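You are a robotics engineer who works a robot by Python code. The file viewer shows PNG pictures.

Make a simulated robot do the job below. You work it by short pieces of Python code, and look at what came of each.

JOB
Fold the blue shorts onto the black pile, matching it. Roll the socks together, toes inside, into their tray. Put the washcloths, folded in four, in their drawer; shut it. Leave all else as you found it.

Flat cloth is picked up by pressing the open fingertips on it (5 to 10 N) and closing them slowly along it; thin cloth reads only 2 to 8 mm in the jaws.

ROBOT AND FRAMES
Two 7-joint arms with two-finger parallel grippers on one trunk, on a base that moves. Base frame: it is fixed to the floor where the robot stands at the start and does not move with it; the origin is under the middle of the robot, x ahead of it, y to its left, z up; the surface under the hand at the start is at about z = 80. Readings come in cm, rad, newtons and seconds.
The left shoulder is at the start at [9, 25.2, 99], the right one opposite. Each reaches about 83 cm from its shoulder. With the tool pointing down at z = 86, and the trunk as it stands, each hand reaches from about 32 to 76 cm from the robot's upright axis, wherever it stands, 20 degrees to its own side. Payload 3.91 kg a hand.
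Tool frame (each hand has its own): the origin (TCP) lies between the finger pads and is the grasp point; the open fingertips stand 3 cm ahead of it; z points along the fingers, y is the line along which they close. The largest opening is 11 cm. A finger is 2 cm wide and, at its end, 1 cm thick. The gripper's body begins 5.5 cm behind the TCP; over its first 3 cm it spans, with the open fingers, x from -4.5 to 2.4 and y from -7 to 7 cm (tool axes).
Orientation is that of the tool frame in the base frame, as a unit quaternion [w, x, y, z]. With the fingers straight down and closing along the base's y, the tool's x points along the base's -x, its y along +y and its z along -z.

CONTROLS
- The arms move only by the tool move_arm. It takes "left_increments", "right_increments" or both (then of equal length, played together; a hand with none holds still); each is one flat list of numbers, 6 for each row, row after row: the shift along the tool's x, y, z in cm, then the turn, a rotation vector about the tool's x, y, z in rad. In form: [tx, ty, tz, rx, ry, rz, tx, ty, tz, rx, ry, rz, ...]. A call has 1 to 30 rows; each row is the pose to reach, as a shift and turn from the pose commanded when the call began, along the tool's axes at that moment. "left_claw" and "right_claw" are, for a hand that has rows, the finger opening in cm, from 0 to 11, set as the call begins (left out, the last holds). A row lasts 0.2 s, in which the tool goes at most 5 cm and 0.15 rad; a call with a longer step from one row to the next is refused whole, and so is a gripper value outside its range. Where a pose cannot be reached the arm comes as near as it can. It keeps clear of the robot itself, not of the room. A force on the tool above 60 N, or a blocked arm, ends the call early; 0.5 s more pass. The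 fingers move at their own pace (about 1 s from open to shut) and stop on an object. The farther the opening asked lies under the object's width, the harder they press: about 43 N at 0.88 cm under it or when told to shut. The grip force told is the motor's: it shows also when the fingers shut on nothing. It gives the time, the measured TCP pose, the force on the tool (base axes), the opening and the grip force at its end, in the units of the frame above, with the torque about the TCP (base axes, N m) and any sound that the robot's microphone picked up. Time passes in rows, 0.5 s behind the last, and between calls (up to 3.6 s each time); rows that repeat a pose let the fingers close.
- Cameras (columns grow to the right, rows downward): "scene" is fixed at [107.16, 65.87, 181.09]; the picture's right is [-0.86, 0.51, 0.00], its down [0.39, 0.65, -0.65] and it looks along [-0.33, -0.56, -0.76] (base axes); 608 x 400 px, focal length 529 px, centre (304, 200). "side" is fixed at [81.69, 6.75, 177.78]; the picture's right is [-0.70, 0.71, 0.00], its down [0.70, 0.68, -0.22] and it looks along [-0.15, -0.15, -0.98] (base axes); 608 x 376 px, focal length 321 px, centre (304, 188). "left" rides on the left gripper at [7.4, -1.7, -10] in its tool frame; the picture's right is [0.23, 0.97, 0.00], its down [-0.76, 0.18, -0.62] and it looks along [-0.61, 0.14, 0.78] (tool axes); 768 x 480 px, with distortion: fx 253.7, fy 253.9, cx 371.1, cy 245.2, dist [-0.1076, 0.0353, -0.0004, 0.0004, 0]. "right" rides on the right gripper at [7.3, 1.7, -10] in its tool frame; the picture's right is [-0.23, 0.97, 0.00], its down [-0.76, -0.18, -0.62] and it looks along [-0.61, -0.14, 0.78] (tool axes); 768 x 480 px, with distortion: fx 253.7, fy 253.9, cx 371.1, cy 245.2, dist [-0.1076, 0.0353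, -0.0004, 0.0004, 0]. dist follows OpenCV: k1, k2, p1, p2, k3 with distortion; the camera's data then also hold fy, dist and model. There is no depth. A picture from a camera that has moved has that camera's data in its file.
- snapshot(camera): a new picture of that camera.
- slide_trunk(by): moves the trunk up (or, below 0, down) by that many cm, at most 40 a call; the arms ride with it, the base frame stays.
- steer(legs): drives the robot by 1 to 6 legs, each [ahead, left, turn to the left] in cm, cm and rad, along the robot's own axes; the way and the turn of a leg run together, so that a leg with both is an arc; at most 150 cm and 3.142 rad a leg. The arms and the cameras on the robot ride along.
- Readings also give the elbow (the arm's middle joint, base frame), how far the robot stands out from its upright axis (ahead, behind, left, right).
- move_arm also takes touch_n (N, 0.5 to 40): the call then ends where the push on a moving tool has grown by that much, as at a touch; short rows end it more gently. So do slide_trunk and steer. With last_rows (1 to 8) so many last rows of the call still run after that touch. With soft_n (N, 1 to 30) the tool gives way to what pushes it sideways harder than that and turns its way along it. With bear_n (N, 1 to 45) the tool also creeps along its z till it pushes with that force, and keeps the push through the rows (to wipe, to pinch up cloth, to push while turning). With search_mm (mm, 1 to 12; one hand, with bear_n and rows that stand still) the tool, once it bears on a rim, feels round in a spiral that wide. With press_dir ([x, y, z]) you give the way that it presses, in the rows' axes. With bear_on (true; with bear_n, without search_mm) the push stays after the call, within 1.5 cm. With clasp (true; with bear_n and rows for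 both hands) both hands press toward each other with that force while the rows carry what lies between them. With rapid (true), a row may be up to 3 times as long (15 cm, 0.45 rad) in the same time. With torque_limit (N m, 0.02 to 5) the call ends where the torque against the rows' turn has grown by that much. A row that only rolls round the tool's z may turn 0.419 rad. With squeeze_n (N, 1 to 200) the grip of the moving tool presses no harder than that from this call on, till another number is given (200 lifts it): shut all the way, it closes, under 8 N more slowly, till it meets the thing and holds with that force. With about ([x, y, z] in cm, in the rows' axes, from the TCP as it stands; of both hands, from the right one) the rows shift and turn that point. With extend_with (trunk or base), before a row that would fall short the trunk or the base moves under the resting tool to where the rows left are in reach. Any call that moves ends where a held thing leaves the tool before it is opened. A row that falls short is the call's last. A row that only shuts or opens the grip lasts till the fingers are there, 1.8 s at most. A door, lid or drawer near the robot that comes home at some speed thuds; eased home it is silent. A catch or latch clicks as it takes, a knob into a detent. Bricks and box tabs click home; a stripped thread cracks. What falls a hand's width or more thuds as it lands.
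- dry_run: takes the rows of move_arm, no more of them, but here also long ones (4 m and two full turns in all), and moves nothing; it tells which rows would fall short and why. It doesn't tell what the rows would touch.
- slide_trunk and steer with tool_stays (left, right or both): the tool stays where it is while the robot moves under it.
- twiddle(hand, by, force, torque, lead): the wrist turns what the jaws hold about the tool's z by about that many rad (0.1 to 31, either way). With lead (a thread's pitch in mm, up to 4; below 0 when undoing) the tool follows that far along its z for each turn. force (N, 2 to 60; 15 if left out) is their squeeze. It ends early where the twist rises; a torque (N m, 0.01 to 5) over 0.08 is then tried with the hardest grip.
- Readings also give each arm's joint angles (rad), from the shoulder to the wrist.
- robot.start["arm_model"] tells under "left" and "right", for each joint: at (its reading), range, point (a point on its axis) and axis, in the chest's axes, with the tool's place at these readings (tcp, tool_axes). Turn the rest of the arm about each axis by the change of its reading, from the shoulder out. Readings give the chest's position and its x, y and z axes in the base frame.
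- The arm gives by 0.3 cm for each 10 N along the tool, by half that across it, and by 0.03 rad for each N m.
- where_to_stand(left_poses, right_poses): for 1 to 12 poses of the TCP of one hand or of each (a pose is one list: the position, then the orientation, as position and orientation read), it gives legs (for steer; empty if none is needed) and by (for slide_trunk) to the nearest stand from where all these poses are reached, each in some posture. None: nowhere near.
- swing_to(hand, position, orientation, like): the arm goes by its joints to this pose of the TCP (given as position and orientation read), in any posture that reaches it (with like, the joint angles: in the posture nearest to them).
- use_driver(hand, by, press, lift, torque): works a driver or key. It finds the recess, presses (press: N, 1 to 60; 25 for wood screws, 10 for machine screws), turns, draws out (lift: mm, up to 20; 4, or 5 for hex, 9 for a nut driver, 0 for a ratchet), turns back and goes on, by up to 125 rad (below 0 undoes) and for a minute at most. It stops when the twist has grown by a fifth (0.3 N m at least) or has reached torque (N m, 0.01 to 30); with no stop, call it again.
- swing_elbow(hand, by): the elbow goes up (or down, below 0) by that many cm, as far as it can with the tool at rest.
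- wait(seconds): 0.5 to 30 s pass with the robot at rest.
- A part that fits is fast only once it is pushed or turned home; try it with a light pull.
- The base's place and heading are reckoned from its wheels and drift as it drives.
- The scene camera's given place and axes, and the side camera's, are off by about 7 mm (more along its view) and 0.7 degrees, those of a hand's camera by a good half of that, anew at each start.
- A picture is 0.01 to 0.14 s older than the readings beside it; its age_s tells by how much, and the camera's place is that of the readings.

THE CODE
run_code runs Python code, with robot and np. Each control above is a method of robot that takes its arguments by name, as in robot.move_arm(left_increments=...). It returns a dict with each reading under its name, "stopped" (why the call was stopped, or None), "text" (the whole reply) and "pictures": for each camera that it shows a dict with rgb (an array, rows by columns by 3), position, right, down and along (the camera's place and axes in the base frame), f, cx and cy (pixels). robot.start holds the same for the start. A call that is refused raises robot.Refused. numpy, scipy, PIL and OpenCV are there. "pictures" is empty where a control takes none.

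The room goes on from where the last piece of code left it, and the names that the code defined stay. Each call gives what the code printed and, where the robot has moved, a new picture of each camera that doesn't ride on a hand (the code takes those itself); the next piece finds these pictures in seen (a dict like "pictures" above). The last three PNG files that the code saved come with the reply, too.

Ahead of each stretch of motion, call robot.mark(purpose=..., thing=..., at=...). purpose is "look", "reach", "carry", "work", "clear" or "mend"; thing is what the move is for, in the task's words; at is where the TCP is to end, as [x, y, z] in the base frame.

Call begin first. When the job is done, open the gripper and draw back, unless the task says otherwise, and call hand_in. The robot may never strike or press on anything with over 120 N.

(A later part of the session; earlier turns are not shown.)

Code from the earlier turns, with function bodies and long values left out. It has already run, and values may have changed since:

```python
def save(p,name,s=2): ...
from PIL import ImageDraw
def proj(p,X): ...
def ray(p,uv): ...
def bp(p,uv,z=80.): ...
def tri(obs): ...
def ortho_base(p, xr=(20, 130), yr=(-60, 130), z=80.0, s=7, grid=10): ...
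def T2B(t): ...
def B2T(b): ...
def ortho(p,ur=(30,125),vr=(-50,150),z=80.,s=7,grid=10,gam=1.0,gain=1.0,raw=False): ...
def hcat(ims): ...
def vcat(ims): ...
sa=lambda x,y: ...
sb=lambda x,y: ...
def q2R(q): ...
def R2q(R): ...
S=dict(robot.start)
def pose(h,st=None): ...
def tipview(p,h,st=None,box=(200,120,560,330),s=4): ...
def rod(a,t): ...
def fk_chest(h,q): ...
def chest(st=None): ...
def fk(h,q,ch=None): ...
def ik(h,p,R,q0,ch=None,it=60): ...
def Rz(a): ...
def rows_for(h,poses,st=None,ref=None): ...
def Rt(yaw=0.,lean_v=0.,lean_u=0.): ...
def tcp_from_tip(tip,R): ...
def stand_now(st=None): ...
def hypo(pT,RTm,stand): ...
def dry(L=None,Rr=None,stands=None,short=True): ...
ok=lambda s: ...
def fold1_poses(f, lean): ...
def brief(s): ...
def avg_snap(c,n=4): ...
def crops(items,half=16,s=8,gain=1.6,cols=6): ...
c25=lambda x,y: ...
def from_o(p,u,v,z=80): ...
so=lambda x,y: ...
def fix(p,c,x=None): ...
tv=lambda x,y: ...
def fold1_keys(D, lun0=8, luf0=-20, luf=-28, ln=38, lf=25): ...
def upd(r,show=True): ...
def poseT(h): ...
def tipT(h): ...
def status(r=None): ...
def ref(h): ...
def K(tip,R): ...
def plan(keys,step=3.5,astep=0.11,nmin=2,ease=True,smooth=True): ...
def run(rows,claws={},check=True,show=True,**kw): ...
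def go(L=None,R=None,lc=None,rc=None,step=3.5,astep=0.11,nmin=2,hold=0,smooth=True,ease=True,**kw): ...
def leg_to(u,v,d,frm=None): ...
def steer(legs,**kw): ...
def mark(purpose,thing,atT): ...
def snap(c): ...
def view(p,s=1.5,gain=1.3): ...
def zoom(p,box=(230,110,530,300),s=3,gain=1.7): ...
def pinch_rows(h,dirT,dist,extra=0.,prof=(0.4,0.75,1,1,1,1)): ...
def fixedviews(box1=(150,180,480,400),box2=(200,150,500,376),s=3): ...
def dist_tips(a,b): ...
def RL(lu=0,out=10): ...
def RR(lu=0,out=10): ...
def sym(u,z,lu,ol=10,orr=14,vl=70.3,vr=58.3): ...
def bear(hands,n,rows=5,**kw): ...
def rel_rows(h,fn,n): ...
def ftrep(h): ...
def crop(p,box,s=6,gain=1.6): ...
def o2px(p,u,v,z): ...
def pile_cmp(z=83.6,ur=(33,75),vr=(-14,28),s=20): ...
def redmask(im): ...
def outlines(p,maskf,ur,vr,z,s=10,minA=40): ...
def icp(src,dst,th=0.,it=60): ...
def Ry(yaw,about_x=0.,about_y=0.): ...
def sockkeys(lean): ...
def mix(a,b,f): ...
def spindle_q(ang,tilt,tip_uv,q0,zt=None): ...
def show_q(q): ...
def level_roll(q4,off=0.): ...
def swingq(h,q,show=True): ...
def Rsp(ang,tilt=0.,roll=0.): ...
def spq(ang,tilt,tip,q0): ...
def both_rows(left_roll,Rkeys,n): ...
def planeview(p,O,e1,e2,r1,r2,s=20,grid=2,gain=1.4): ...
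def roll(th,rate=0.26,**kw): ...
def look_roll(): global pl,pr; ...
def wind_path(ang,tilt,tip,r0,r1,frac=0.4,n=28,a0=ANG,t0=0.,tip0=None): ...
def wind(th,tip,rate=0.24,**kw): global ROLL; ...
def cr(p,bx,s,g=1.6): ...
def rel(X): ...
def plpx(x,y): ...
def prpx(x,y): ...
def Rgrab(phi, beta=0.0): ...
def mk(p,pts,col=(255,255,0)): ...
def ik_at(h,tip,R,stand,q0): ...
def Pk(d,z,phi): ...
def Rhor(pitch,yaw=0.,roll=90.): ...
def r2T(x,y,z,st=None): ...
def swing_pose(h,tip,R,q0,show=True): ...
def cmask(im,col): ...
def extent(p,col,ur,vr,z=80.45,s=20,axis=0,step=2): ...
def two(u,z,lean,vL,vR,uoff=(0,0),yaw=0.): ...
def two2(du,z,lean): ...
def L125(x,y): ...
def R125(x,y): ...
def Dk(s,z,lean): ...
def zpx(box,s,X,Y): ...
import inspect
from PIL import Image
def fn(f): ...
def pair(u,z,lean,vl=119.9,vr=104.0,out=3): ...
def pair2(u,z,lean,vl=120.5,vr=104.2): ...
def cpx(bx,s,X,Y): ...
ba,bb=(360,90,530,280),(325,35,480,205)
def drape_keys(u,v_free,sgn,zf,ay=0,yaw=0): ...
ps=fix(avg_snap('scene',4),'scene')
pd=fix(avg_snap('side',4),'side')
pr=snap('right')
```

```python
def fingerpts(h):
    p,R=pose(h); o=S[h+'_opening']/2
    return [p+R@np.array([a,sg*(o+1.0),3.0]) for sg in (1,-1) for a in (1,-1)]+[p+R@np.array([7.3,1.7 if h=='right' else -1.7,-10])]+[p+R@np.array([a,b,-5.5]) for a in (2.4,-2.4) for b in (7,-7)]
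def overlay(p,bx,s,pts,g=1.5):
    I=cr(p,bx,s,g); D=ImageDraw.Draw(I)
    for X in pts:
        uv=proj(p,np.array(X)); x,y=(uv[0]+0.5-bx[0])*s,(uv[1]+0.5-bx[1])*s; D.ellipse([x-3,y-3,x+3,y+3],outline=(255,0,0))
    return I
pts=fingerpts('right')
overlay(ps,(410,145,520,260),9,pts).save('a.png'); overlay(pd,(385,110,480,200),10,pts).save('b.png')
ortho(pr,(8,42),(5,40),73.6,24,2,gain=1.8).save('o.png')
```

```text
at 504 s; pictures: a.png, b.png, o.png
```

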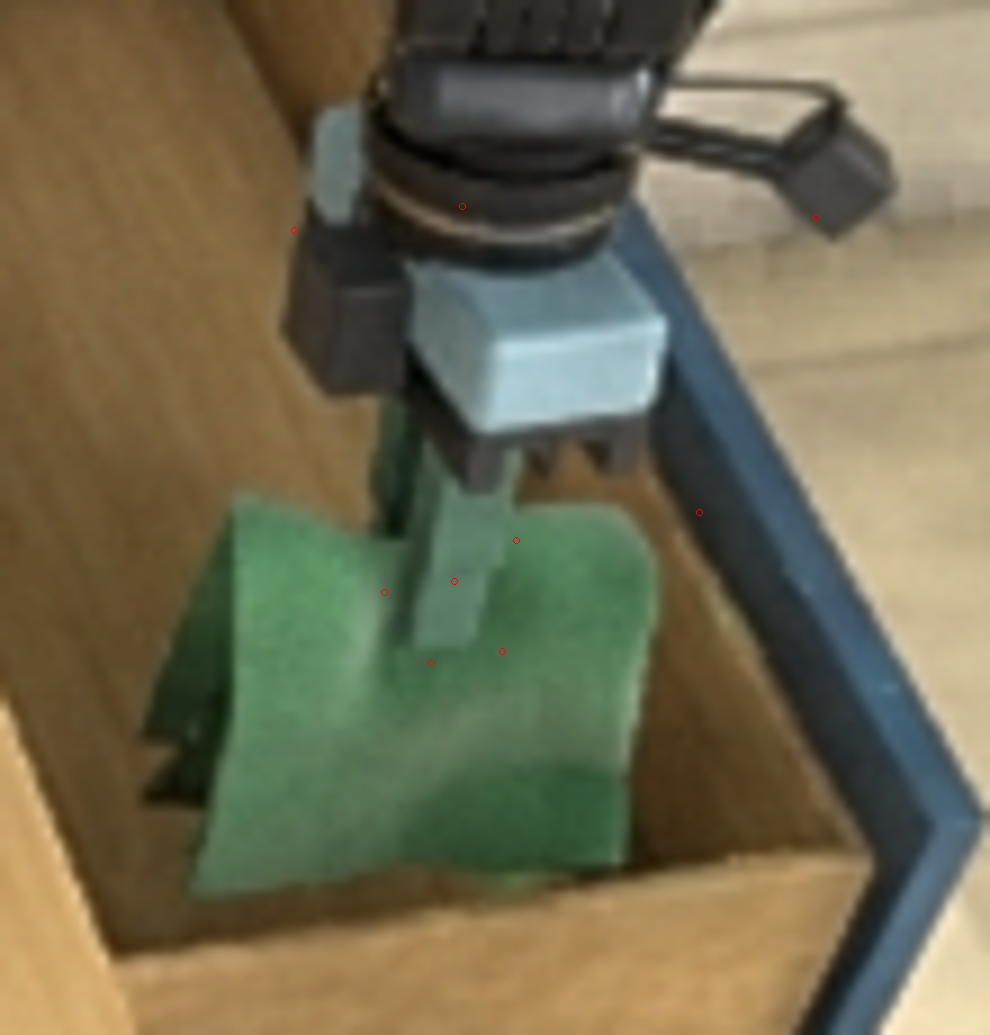

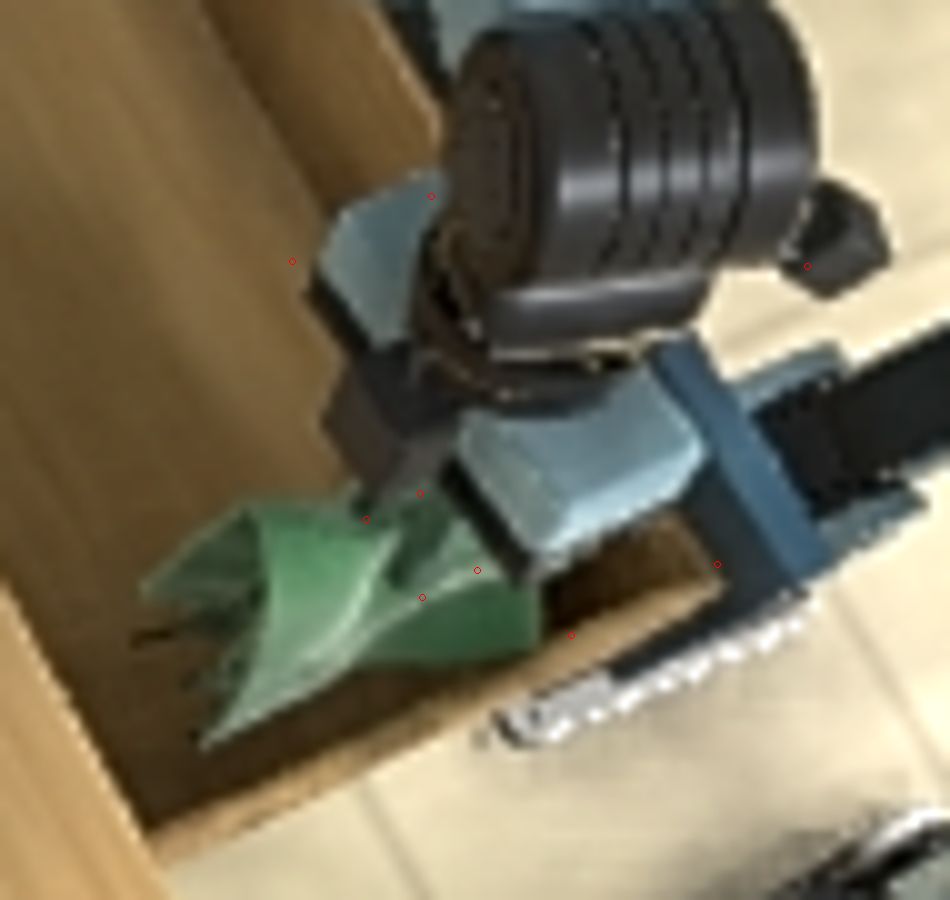

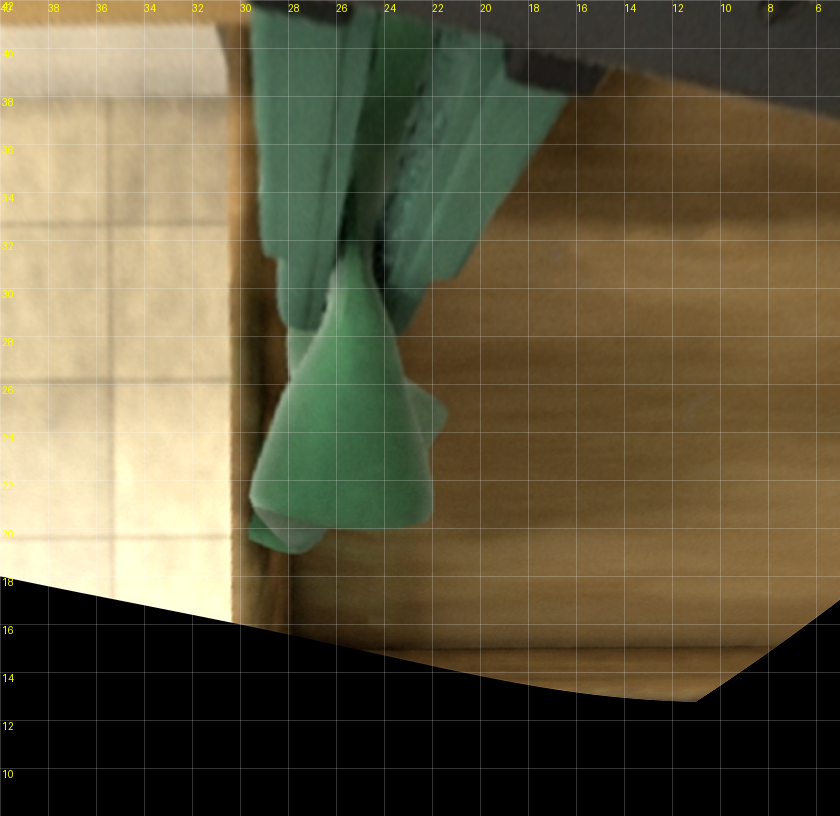

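```python
mark('carry','green washcloth',(25.3,12.5,69.7))
r=go(R=[K((25.3,25.4,77),Ry(0,-22,0)),K((25.3,24.8,74.3),Ry(0,-29,0)),K((25.3,21.6,72.7),Ry(0,-32,0)),K((25.3,19.6,71.3),Ry(0,-34,0))],step=1.5)
ps=fix(avg_snap('scene',4),'scene'); pd=fix(avg_snap('side',4),'side'); pr=snap('right'); pl=snap('left')
hcat([cr(ps,(400,170,500,270),6,1.6),cr(pd,(375,110,465,200),6.66,1.6)]).save('a.png'); zoom(pr,(230,20,530,300),3.3,2.0).save('r.png')
```

```text
t 506.8 stopped: None stand [-24.4  36.5   1.4] chest z 100.43
  left tip [26.8  57.61 92.07] zdir [ 0.09 -0.46 -0.89] open 2.18 grip 0.1 F [-0.3  0.4  0.1] q [ 2.26  0.97 -1.27  1.87  1.92 -1.46 -0.45]
  right tip [25.27 19.52 71.29] zdir [-0.    0.56 -0.83] open 0.99 grip 18.8 F [0.9 1.  0.3] q [ 1.86  1.04 -1.45  1.93 -1.38  1.02 -2.37]
  * right joints allow a turn about the tool's z of [5.411, -0.524]
at 507 s; pictures: scene, side, a.png, r.png
```

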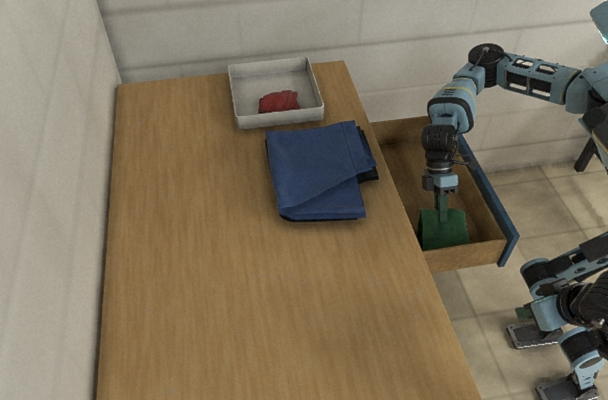

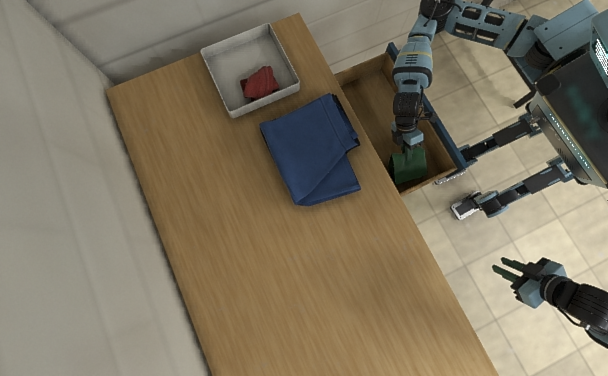

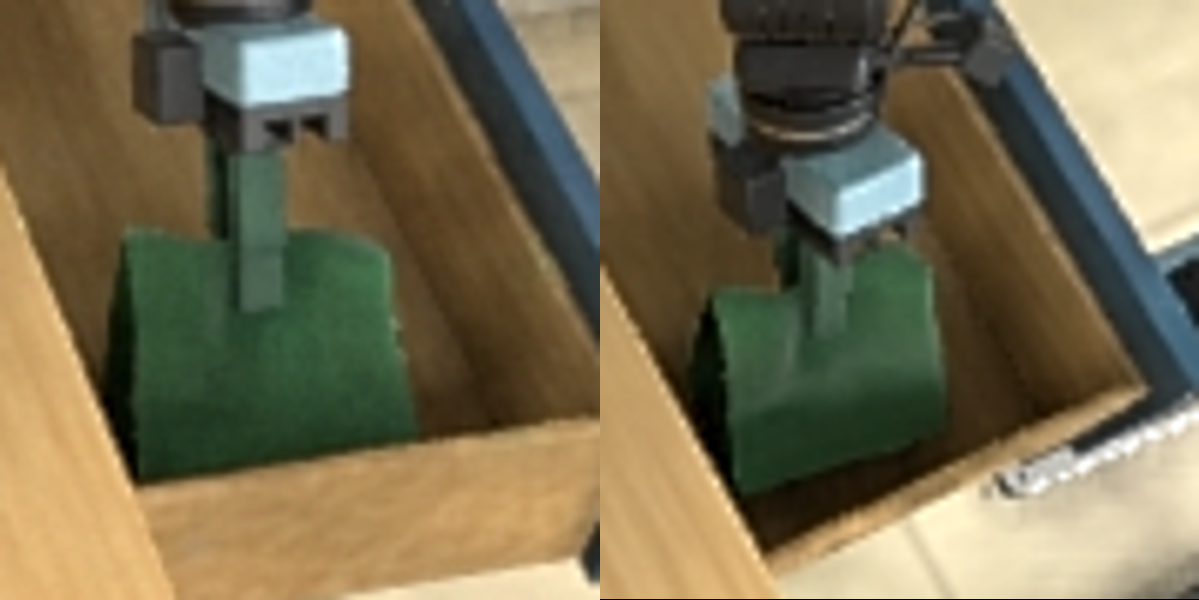

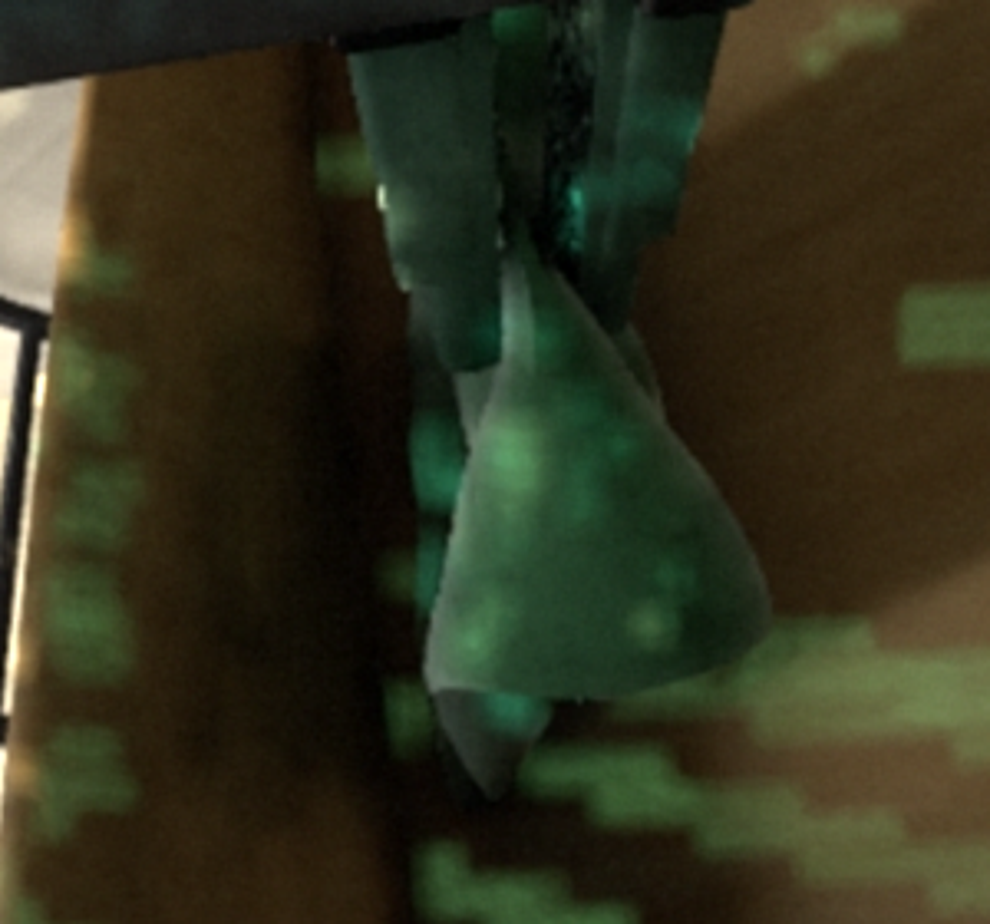

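```python
r=go(R=[K((25.3,16.8,68.9),Ry(0,-37,0)),K((25.3,14.8,67.4),Ry(0,-40,0))],step=1.2)
ps=fix(avg_snap('scene',4),'scene'); pd=fix(avg_snap('side',4),'side'); pr=fix(avg_snap('right'),'right')
hcat([cr(ps,(400,170,500,270),6,1.8),cr(pd,(375,110,465,200),6.66,1.8)]).save('a.png'); zoom(pr,(230,20,530,300),3.3,2.2).save('r.png')
```

```text
t 508.7 stopped: None stand [-24.4  36.5   1.4] chest z 100.43
  left tip [26.81 57.61 92.07] zdir [ 0.09 -0.46 -0.89] open 2.18 grip 0.0 F [-0.2  0.2  0.1] q [ 2.26  0.97 -1.27  1.87  1.92 -1.46 -0.45]
  right tip [25.22 14.78 67.39] zdir [ 0.    0.64 -0.77] open 0.99 grip 19.2 F [1.3 1.6 0.2] q [ 1.71  1.14 -1.41  1.82 -1.21  0.94 -2.7 ]
  * right joints allow a turn about the tool's z of [6.109, -0.349]
at 509 s; pictures: scene, side, a.png, r.png
```

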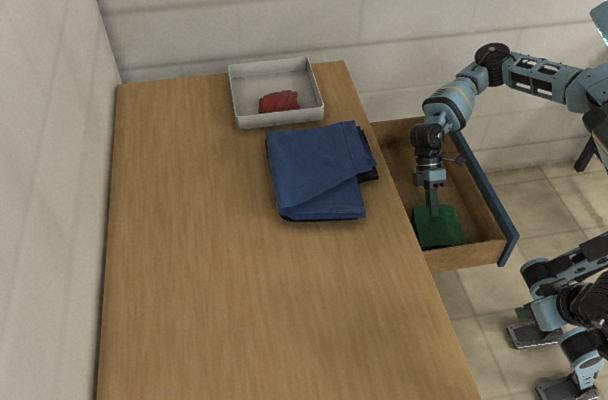

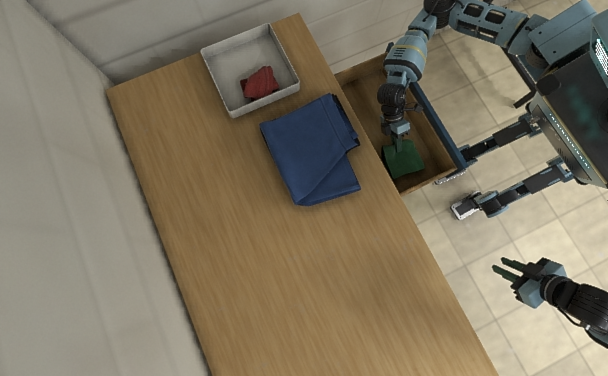

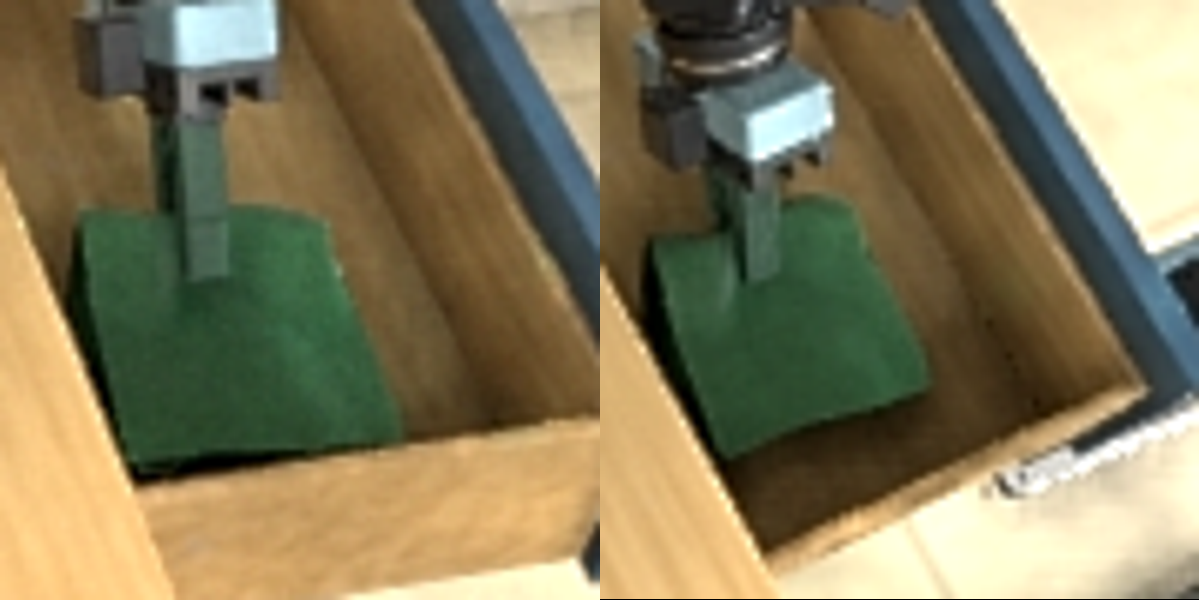

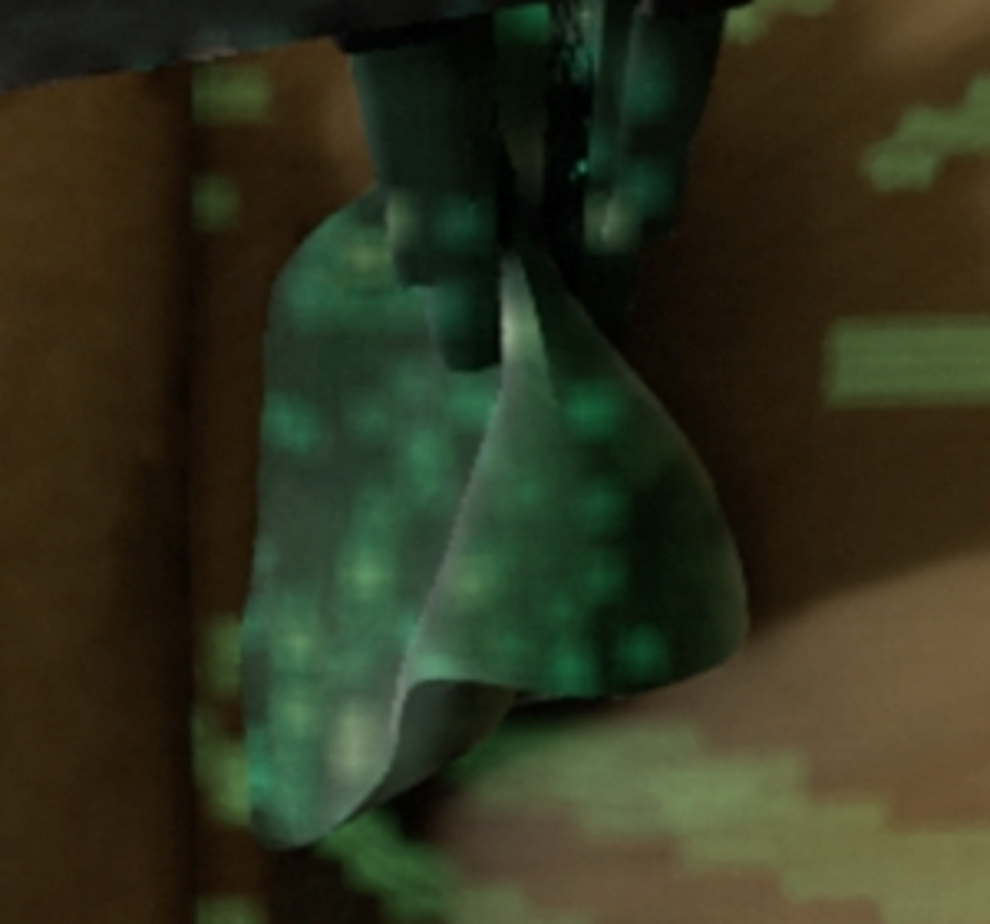

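```python
mark('clear','green washcloth',(25.3,8,88))
r=go(R=[K((25.3,14.6,67.6),Ry(0,-40,0))],rc=3.0,nmin=4,squeeze_n=200,show=False)
r=go(R=[K((25.3,12.0,69.3),Ry(0,-40,0)),K((25.3,9.6,72.5),Ry(0,-35,0)),K((25.5,10,80),Ry(0,-20,0)),K((26,13,86),Ry(0,-8,0))],step=1.8)
ps=fix(avg_snap('scene',6),'scene'); pd=fix(avg_snap('side',6),'side'); pr=fix(avg_snap('right'),'right'); pl=fix(avg_snap('left'),'left')
hcat([cr(ps,(400,170,500,270),6,1.8),cr(pd,(375,110,465,200),6.66,1.8)]).save('a.png'); view(pr,1.3,2.0).save('r.png'); ortho(pr,(12,38),(2,32),66.5,30,2,gain=2.4).save('o.png')
```

```text
t 513.3 stopped: None stand [-24.4  36.5   1.4] chest z 100.35
  left tip [26.82 57.59 92.07] zdir [ 0.1  -0.45 -0.89] open 2.18 grip 0.0 F [ 0.1  0.1 -0.1] q [ 2.26  0.97 -1.27  1.87  1.92 -1.46 -0.45]
  right tip [25.95 12.93 85.98] zdir [ 0.    0.14 -0.99] open 2.99 grip 0.1 F [ 0.7  0.2 -0.1] q [ 2.25  0.97 -1.37  1.92 -1.39  1.67 -2.13]
  * right joints allow a turn about the tool's z of [5.236, -0.873]
at 513 s; pictures: scene, side, a.png, r.png, o.png
```

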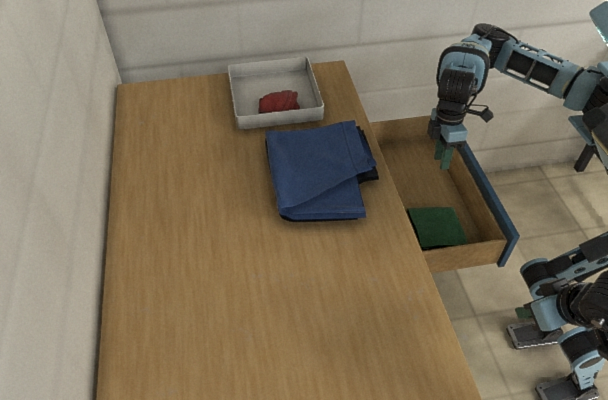

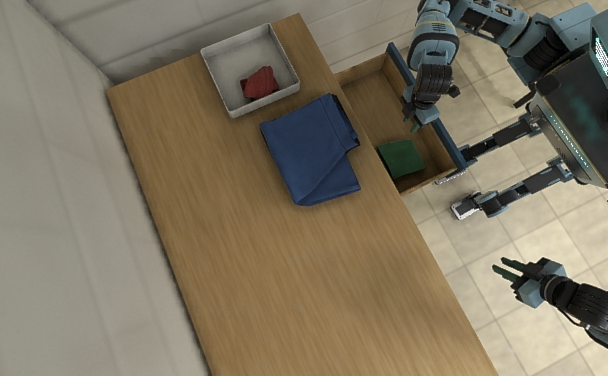

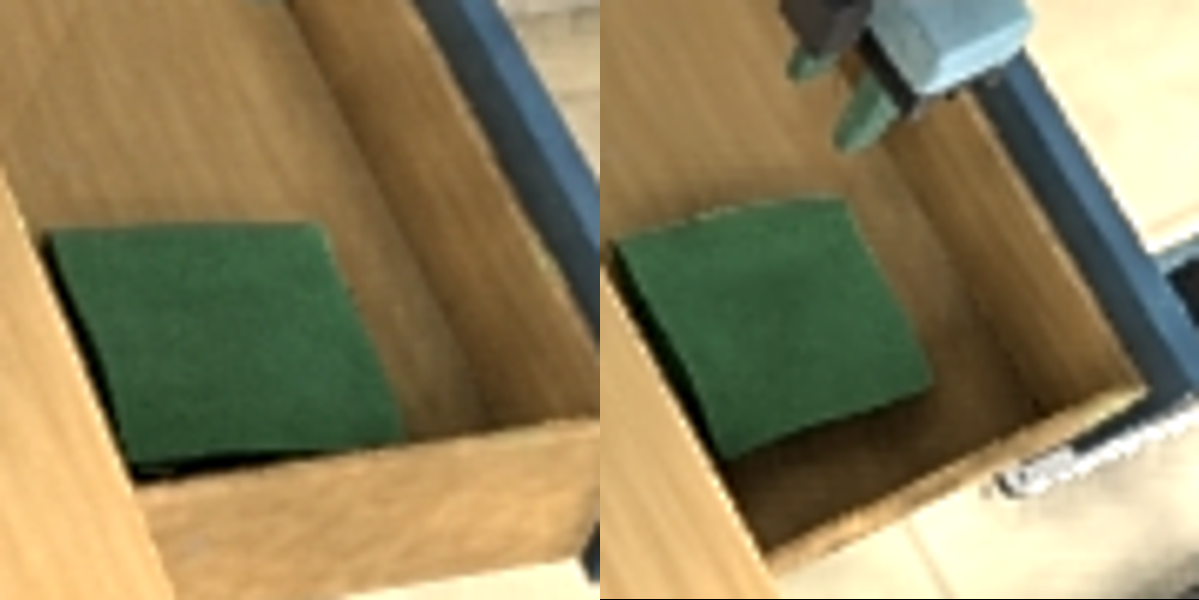

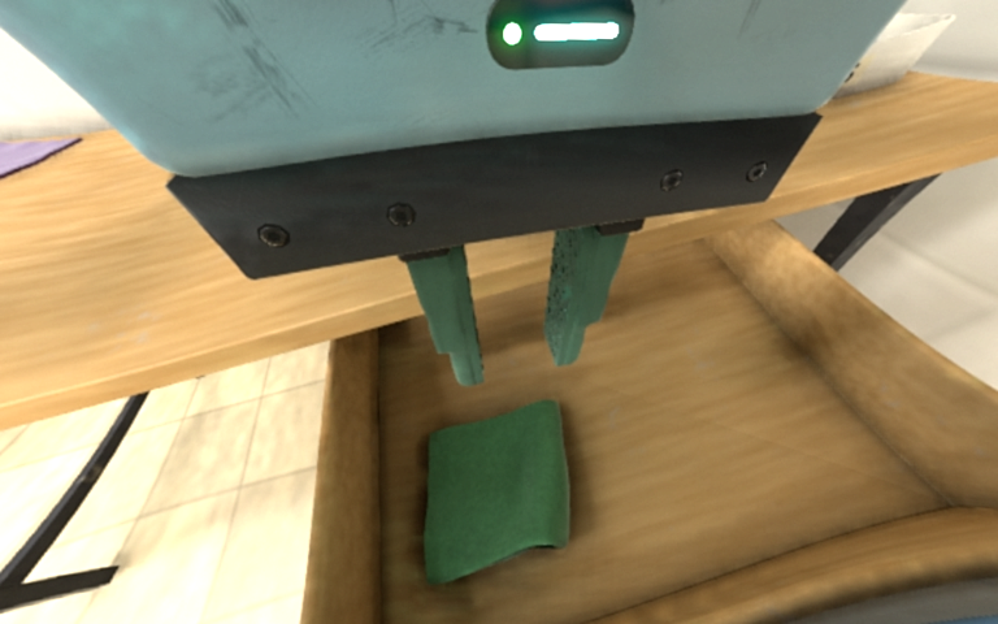

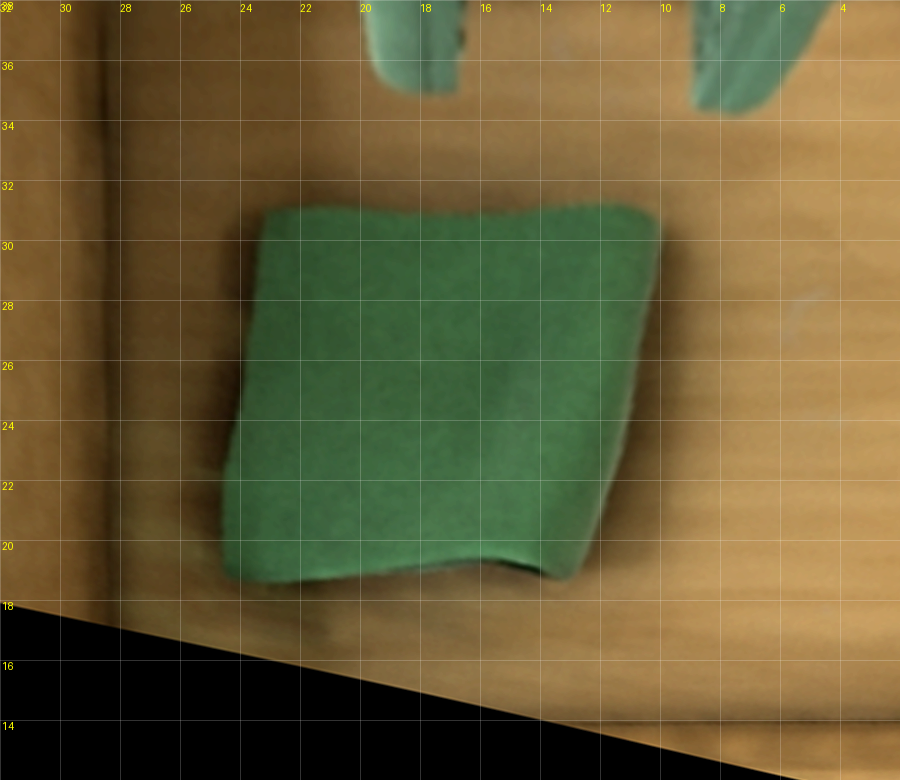

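```python
ps=fix(avg_snap('scene',24),'scene'); pd=fix(avg_snap('side',24),'side')
def crg(p,bx,s,gam=0.55,g=1.3): return Image.fromarray((np.clip(p['rgb'][bx[1]:bx[3],bx[0]:bx[2]]/255.*g,0,1)**gam*255).astype(np.uint8)).resize((int((bx[2]-bx[0])*s),int((bx[3]-bx[1])*s)),Image.LANCZOS)
crg(ps,(400,198,476,258),13).save('a.png'); crg(pd,(370,132,434,188),15).save('b.png')
for nm,a_,b_ in [('far fold',(48,232),(615-600,240)),('far free',(133,468),(727-600,455)),('near fold',(325,222),(845-600,198))]:
    X,res=tri([(ps,cpx((400,170),6,*a_)),(pd,cpx((375,110),6.66,*b_))]); print(nm,B2T(X).round(2),res)
zoom(pl,(260,150,420,290),6,2.0).save('l.png')
```

```text
far fold [30.93  9.77 66.11] [array([-0.1,  0. ]), array([ 0.1, -0. ])]
far free [31.23 23.09 65.58] [array([ 0.2, -0.1]), array([-0.2,  0.1])]
near fold [19.41 13.63 68.7 ] [array([-0.4,  0.2]), array([ 0.3, -0.1])]
at 513 s; pictures: a.png, b.png, l.png
```

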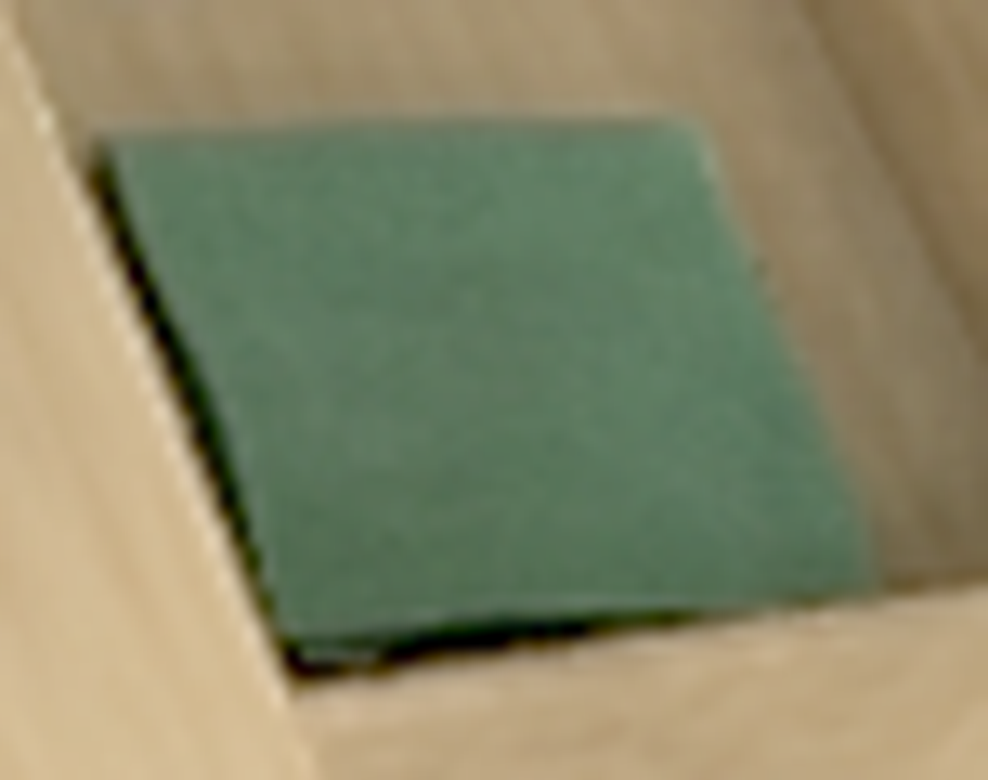

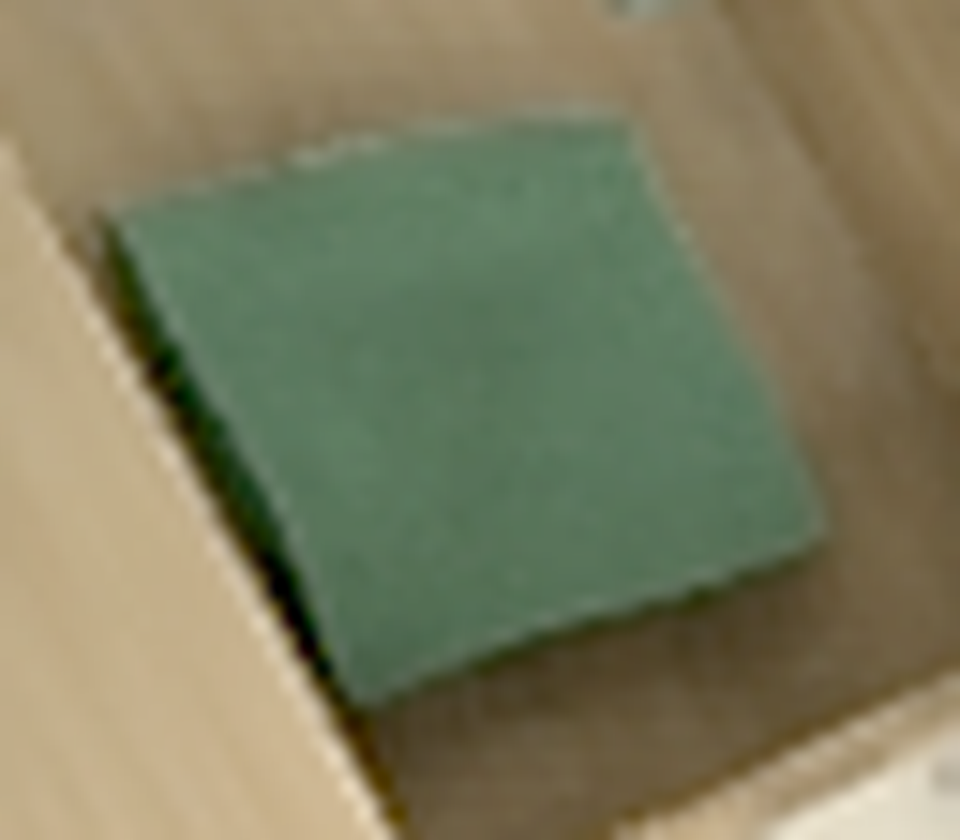

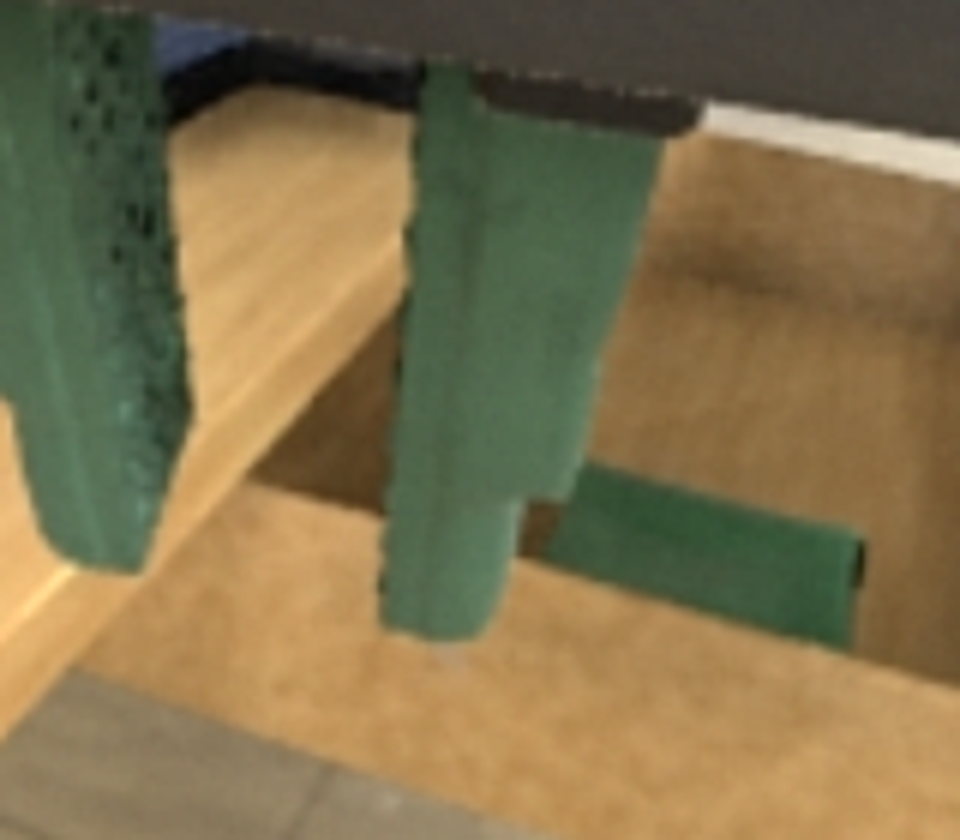

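```python
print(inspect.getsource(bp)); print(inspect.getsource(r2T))
crg(ps,(490,240,608,400),6,0.8,1.1).save('a.png'); crg(pd,(420,100,570,240),6,0.8,1.1).save('b.png')
u0,v0,d0=stand_now()
def toRobot(X): 
    t=B2T(X); return (Rz(-np.radians(d0))@(t-np.array([u0,v0,0]))).round(1)
for uv in [(508,326),(514,348),(536,384)]: print(uv,toRobot(bp(ps,uv,2.)))
for uv in [(451,207),(458,221),(436,184)]: print(uv,toRobot(bp(pd,uv,2.)))
for nm,c,sts in [('orange',(86.2,126),[(14,126,0),(16,126,0),(18,126,0),(18,122,0)]),('purple',(91.7,98.5),[(20,98.5,0),(21,98.5,0),(22,98.5,0),(23,98.5,0)])]:
    for st in sts:
        print(nm,st,brief(dry([K((c[0],c[1]+8.3,90),Ry(-90)),K((c[0],c[1]+8.3,80.3),Ry(-90))],[K((c[0],c[1]-8.3,90),Ry(-90)),K((c[0],c[1]-8.3,80.3),Ry(-90))],stands=st)))
```

```text
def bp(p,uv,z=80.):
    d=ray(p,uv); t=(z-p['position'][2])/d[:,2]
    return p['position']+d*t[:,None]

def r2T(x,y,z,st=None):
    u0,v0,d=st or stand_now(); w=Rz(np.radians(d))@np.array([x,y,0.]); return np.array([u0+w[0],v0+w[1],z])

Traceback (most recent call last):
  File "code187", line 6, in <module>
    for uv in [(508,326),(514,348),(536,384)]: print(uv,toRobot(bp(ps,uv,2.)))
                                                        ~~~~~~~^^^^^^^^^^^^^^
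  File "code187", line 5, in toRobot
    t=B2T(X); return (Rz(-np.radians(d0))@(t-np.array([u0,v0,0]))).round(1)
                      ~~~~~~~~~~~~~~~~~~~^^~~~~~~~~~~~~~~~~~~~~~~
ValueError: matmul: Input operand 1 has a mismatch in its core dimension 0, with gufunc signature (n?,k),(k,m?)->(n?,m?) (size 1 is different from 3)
at 513 s; pictures: a.png, b.png
```

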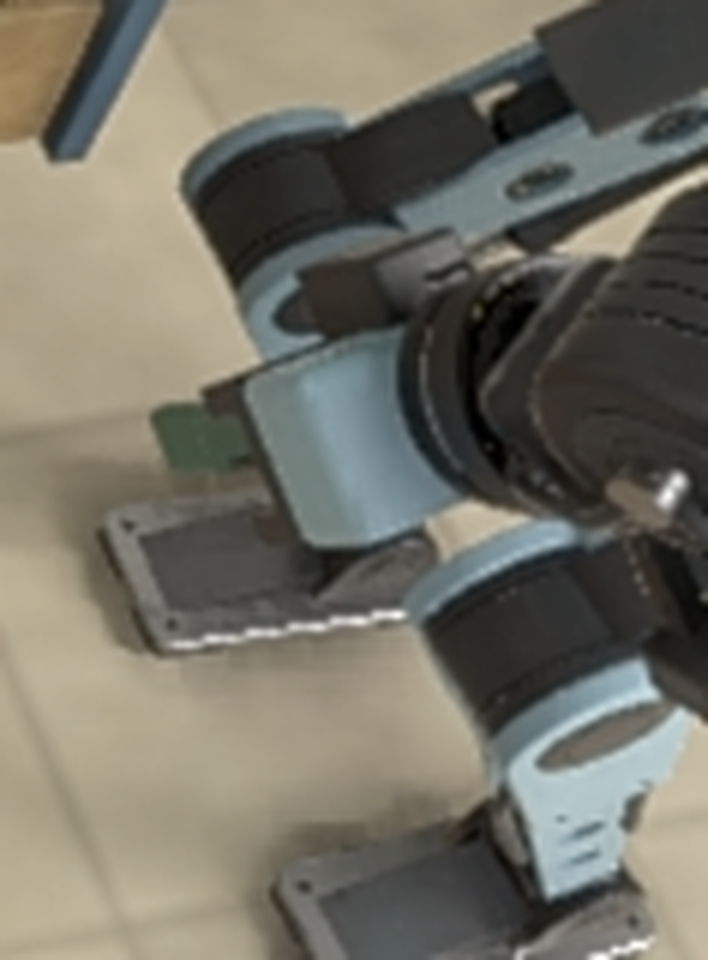

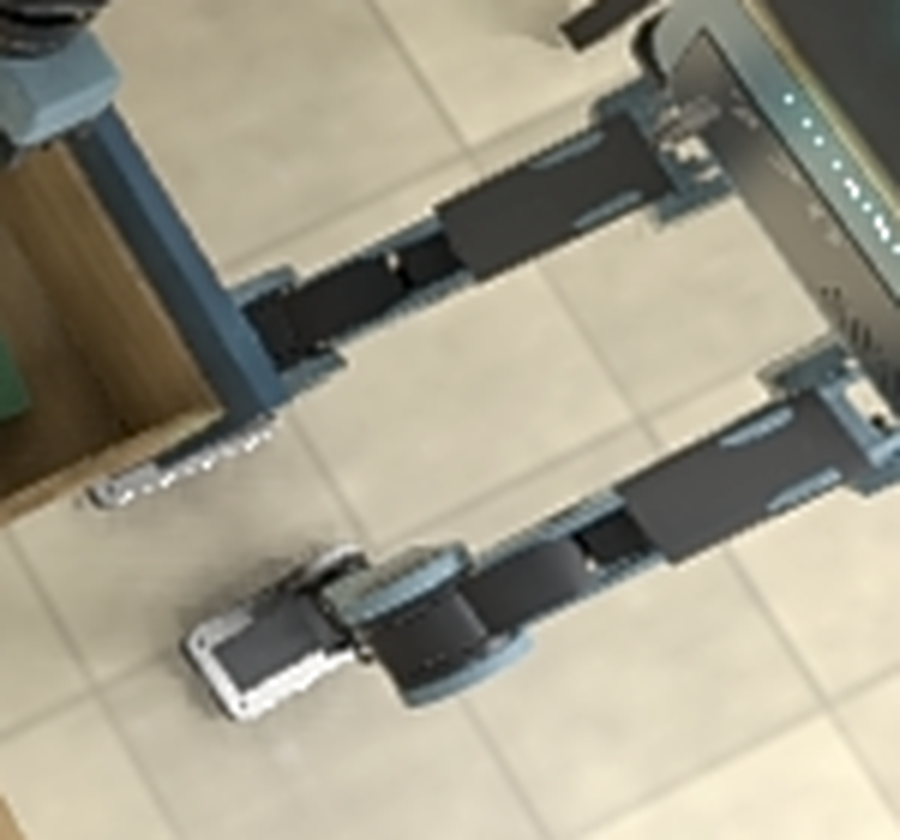

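```python
def toRobot(X): 
    t=B2T(np.ravel(X)); u0,v0,d0=stand_now(); return (Rz(-np.radians(d0))@(t-np.array([u0,v0,0]))).round(1)
for uv in [(507,328),(516,348),(536,386)]: print(uv,toRobot(bp(ps,uv,2.)))
for uv in [(450.5,207),(458.5,219.5),(436,184)]: print(uv,toRobot(bp(pd,uv,2.)))
X,res=tri([(ps,cpx((490,240),6,440,625)),(pd,cpx((420,100),6,372,635))]); print('knee',toRobot(X),res)
for nm,c,sts in [('orange',(86.2,126),[(14,126,0),(16,126,0),(18,126,0),(18,122,0)]),('purple',(91.7,98.5),[(20,98.5,0),(21,98.5,0),(22,98.5,0),(23,98.5,0)])]:
    for st in sts:
        print(nm,st,brief(dry([K((c[0],c[1]+8.3,90),Ry(-90)),K((c[0],c[1]+8.3,80.3),Ry(-90))],[K((c[0],c[1]-8.3,90),Ry(-90)),K((c[0],c[1]-8.3,80.3),Ry(-90))],stands=st)))
```

```text
(507, 328) [ 10.7 -14.6   2. ]
(516, 348) [11.1 -6.7  2. ]
(536, 386) [11.   7.5  2. ]
(450.5, 207) [11.3  8.1  2. ]
(458.5, 219.5) [11.2 16.   2. ]
(436, 184) [11.5 -6.7  2. ]
knee [20.1 10.5 44.4] [array([-0.2,  0.1]), array([ 0.1, -0. ])]
orange (14, 126, 0) left  row 1, 2 (row 1: the arm is stretched; short by 2.3 cm and 0.052 rad | right row 1, 2 (row 1: the arm is stretched; short by 2.2 cm and 0.122 rad
orange (16, 126, 0) left  row 1 (row 1: the arm is stretched; short by 0.5 cm and 0.017 rad | right row 1 (row 1: the arm is stretched; short by 0.4 cm and 0.017 rad
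orange (18, 126, 0) ok
orange (18, 122, 0) ok
purple (20, 98.5, 0) left  row 1, 2 (row 1: the arm is stretched; short by 1.9 cm and 0.035 rad | right row 1, 2 (row 1: the arm is stretched; short by 1.8 cm and 0.087 rad
purple (21, 98.5, 0) left  row 1, 2 (row 1: the arm is stretched; short by 1.0 cm and 0.017 rad | right row 1 (row 1: the arm is stretched; short by 0.8 cm and 0.035 rad
purple (22, 98.5, 0) ok
purple (23, 98.5, 0) ok
at 513 s; pictures: scene, side
```

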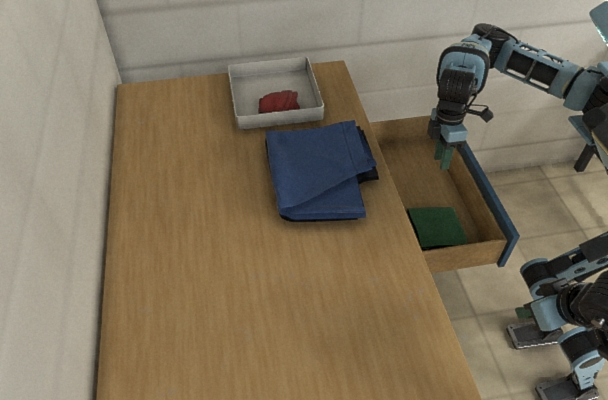

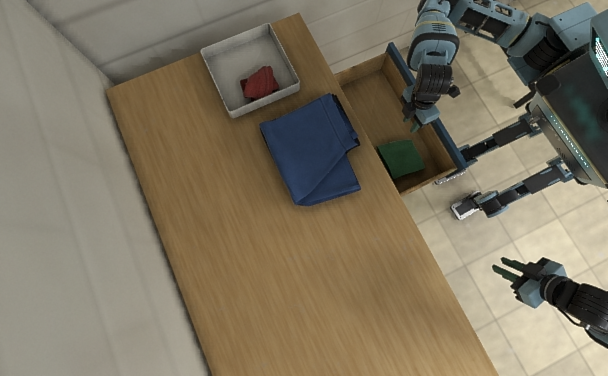

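```python
pr=fix(avg_snap('right',6),'right')
zoom(pr,(560,0,768,260),4,1.3).save('a.png')
ortho(pr,(-10,120),(40,170),0.,7,10,gain=1.2).save('o.png')
```

```text
at 513 s; pictures: a.png, o.png
```

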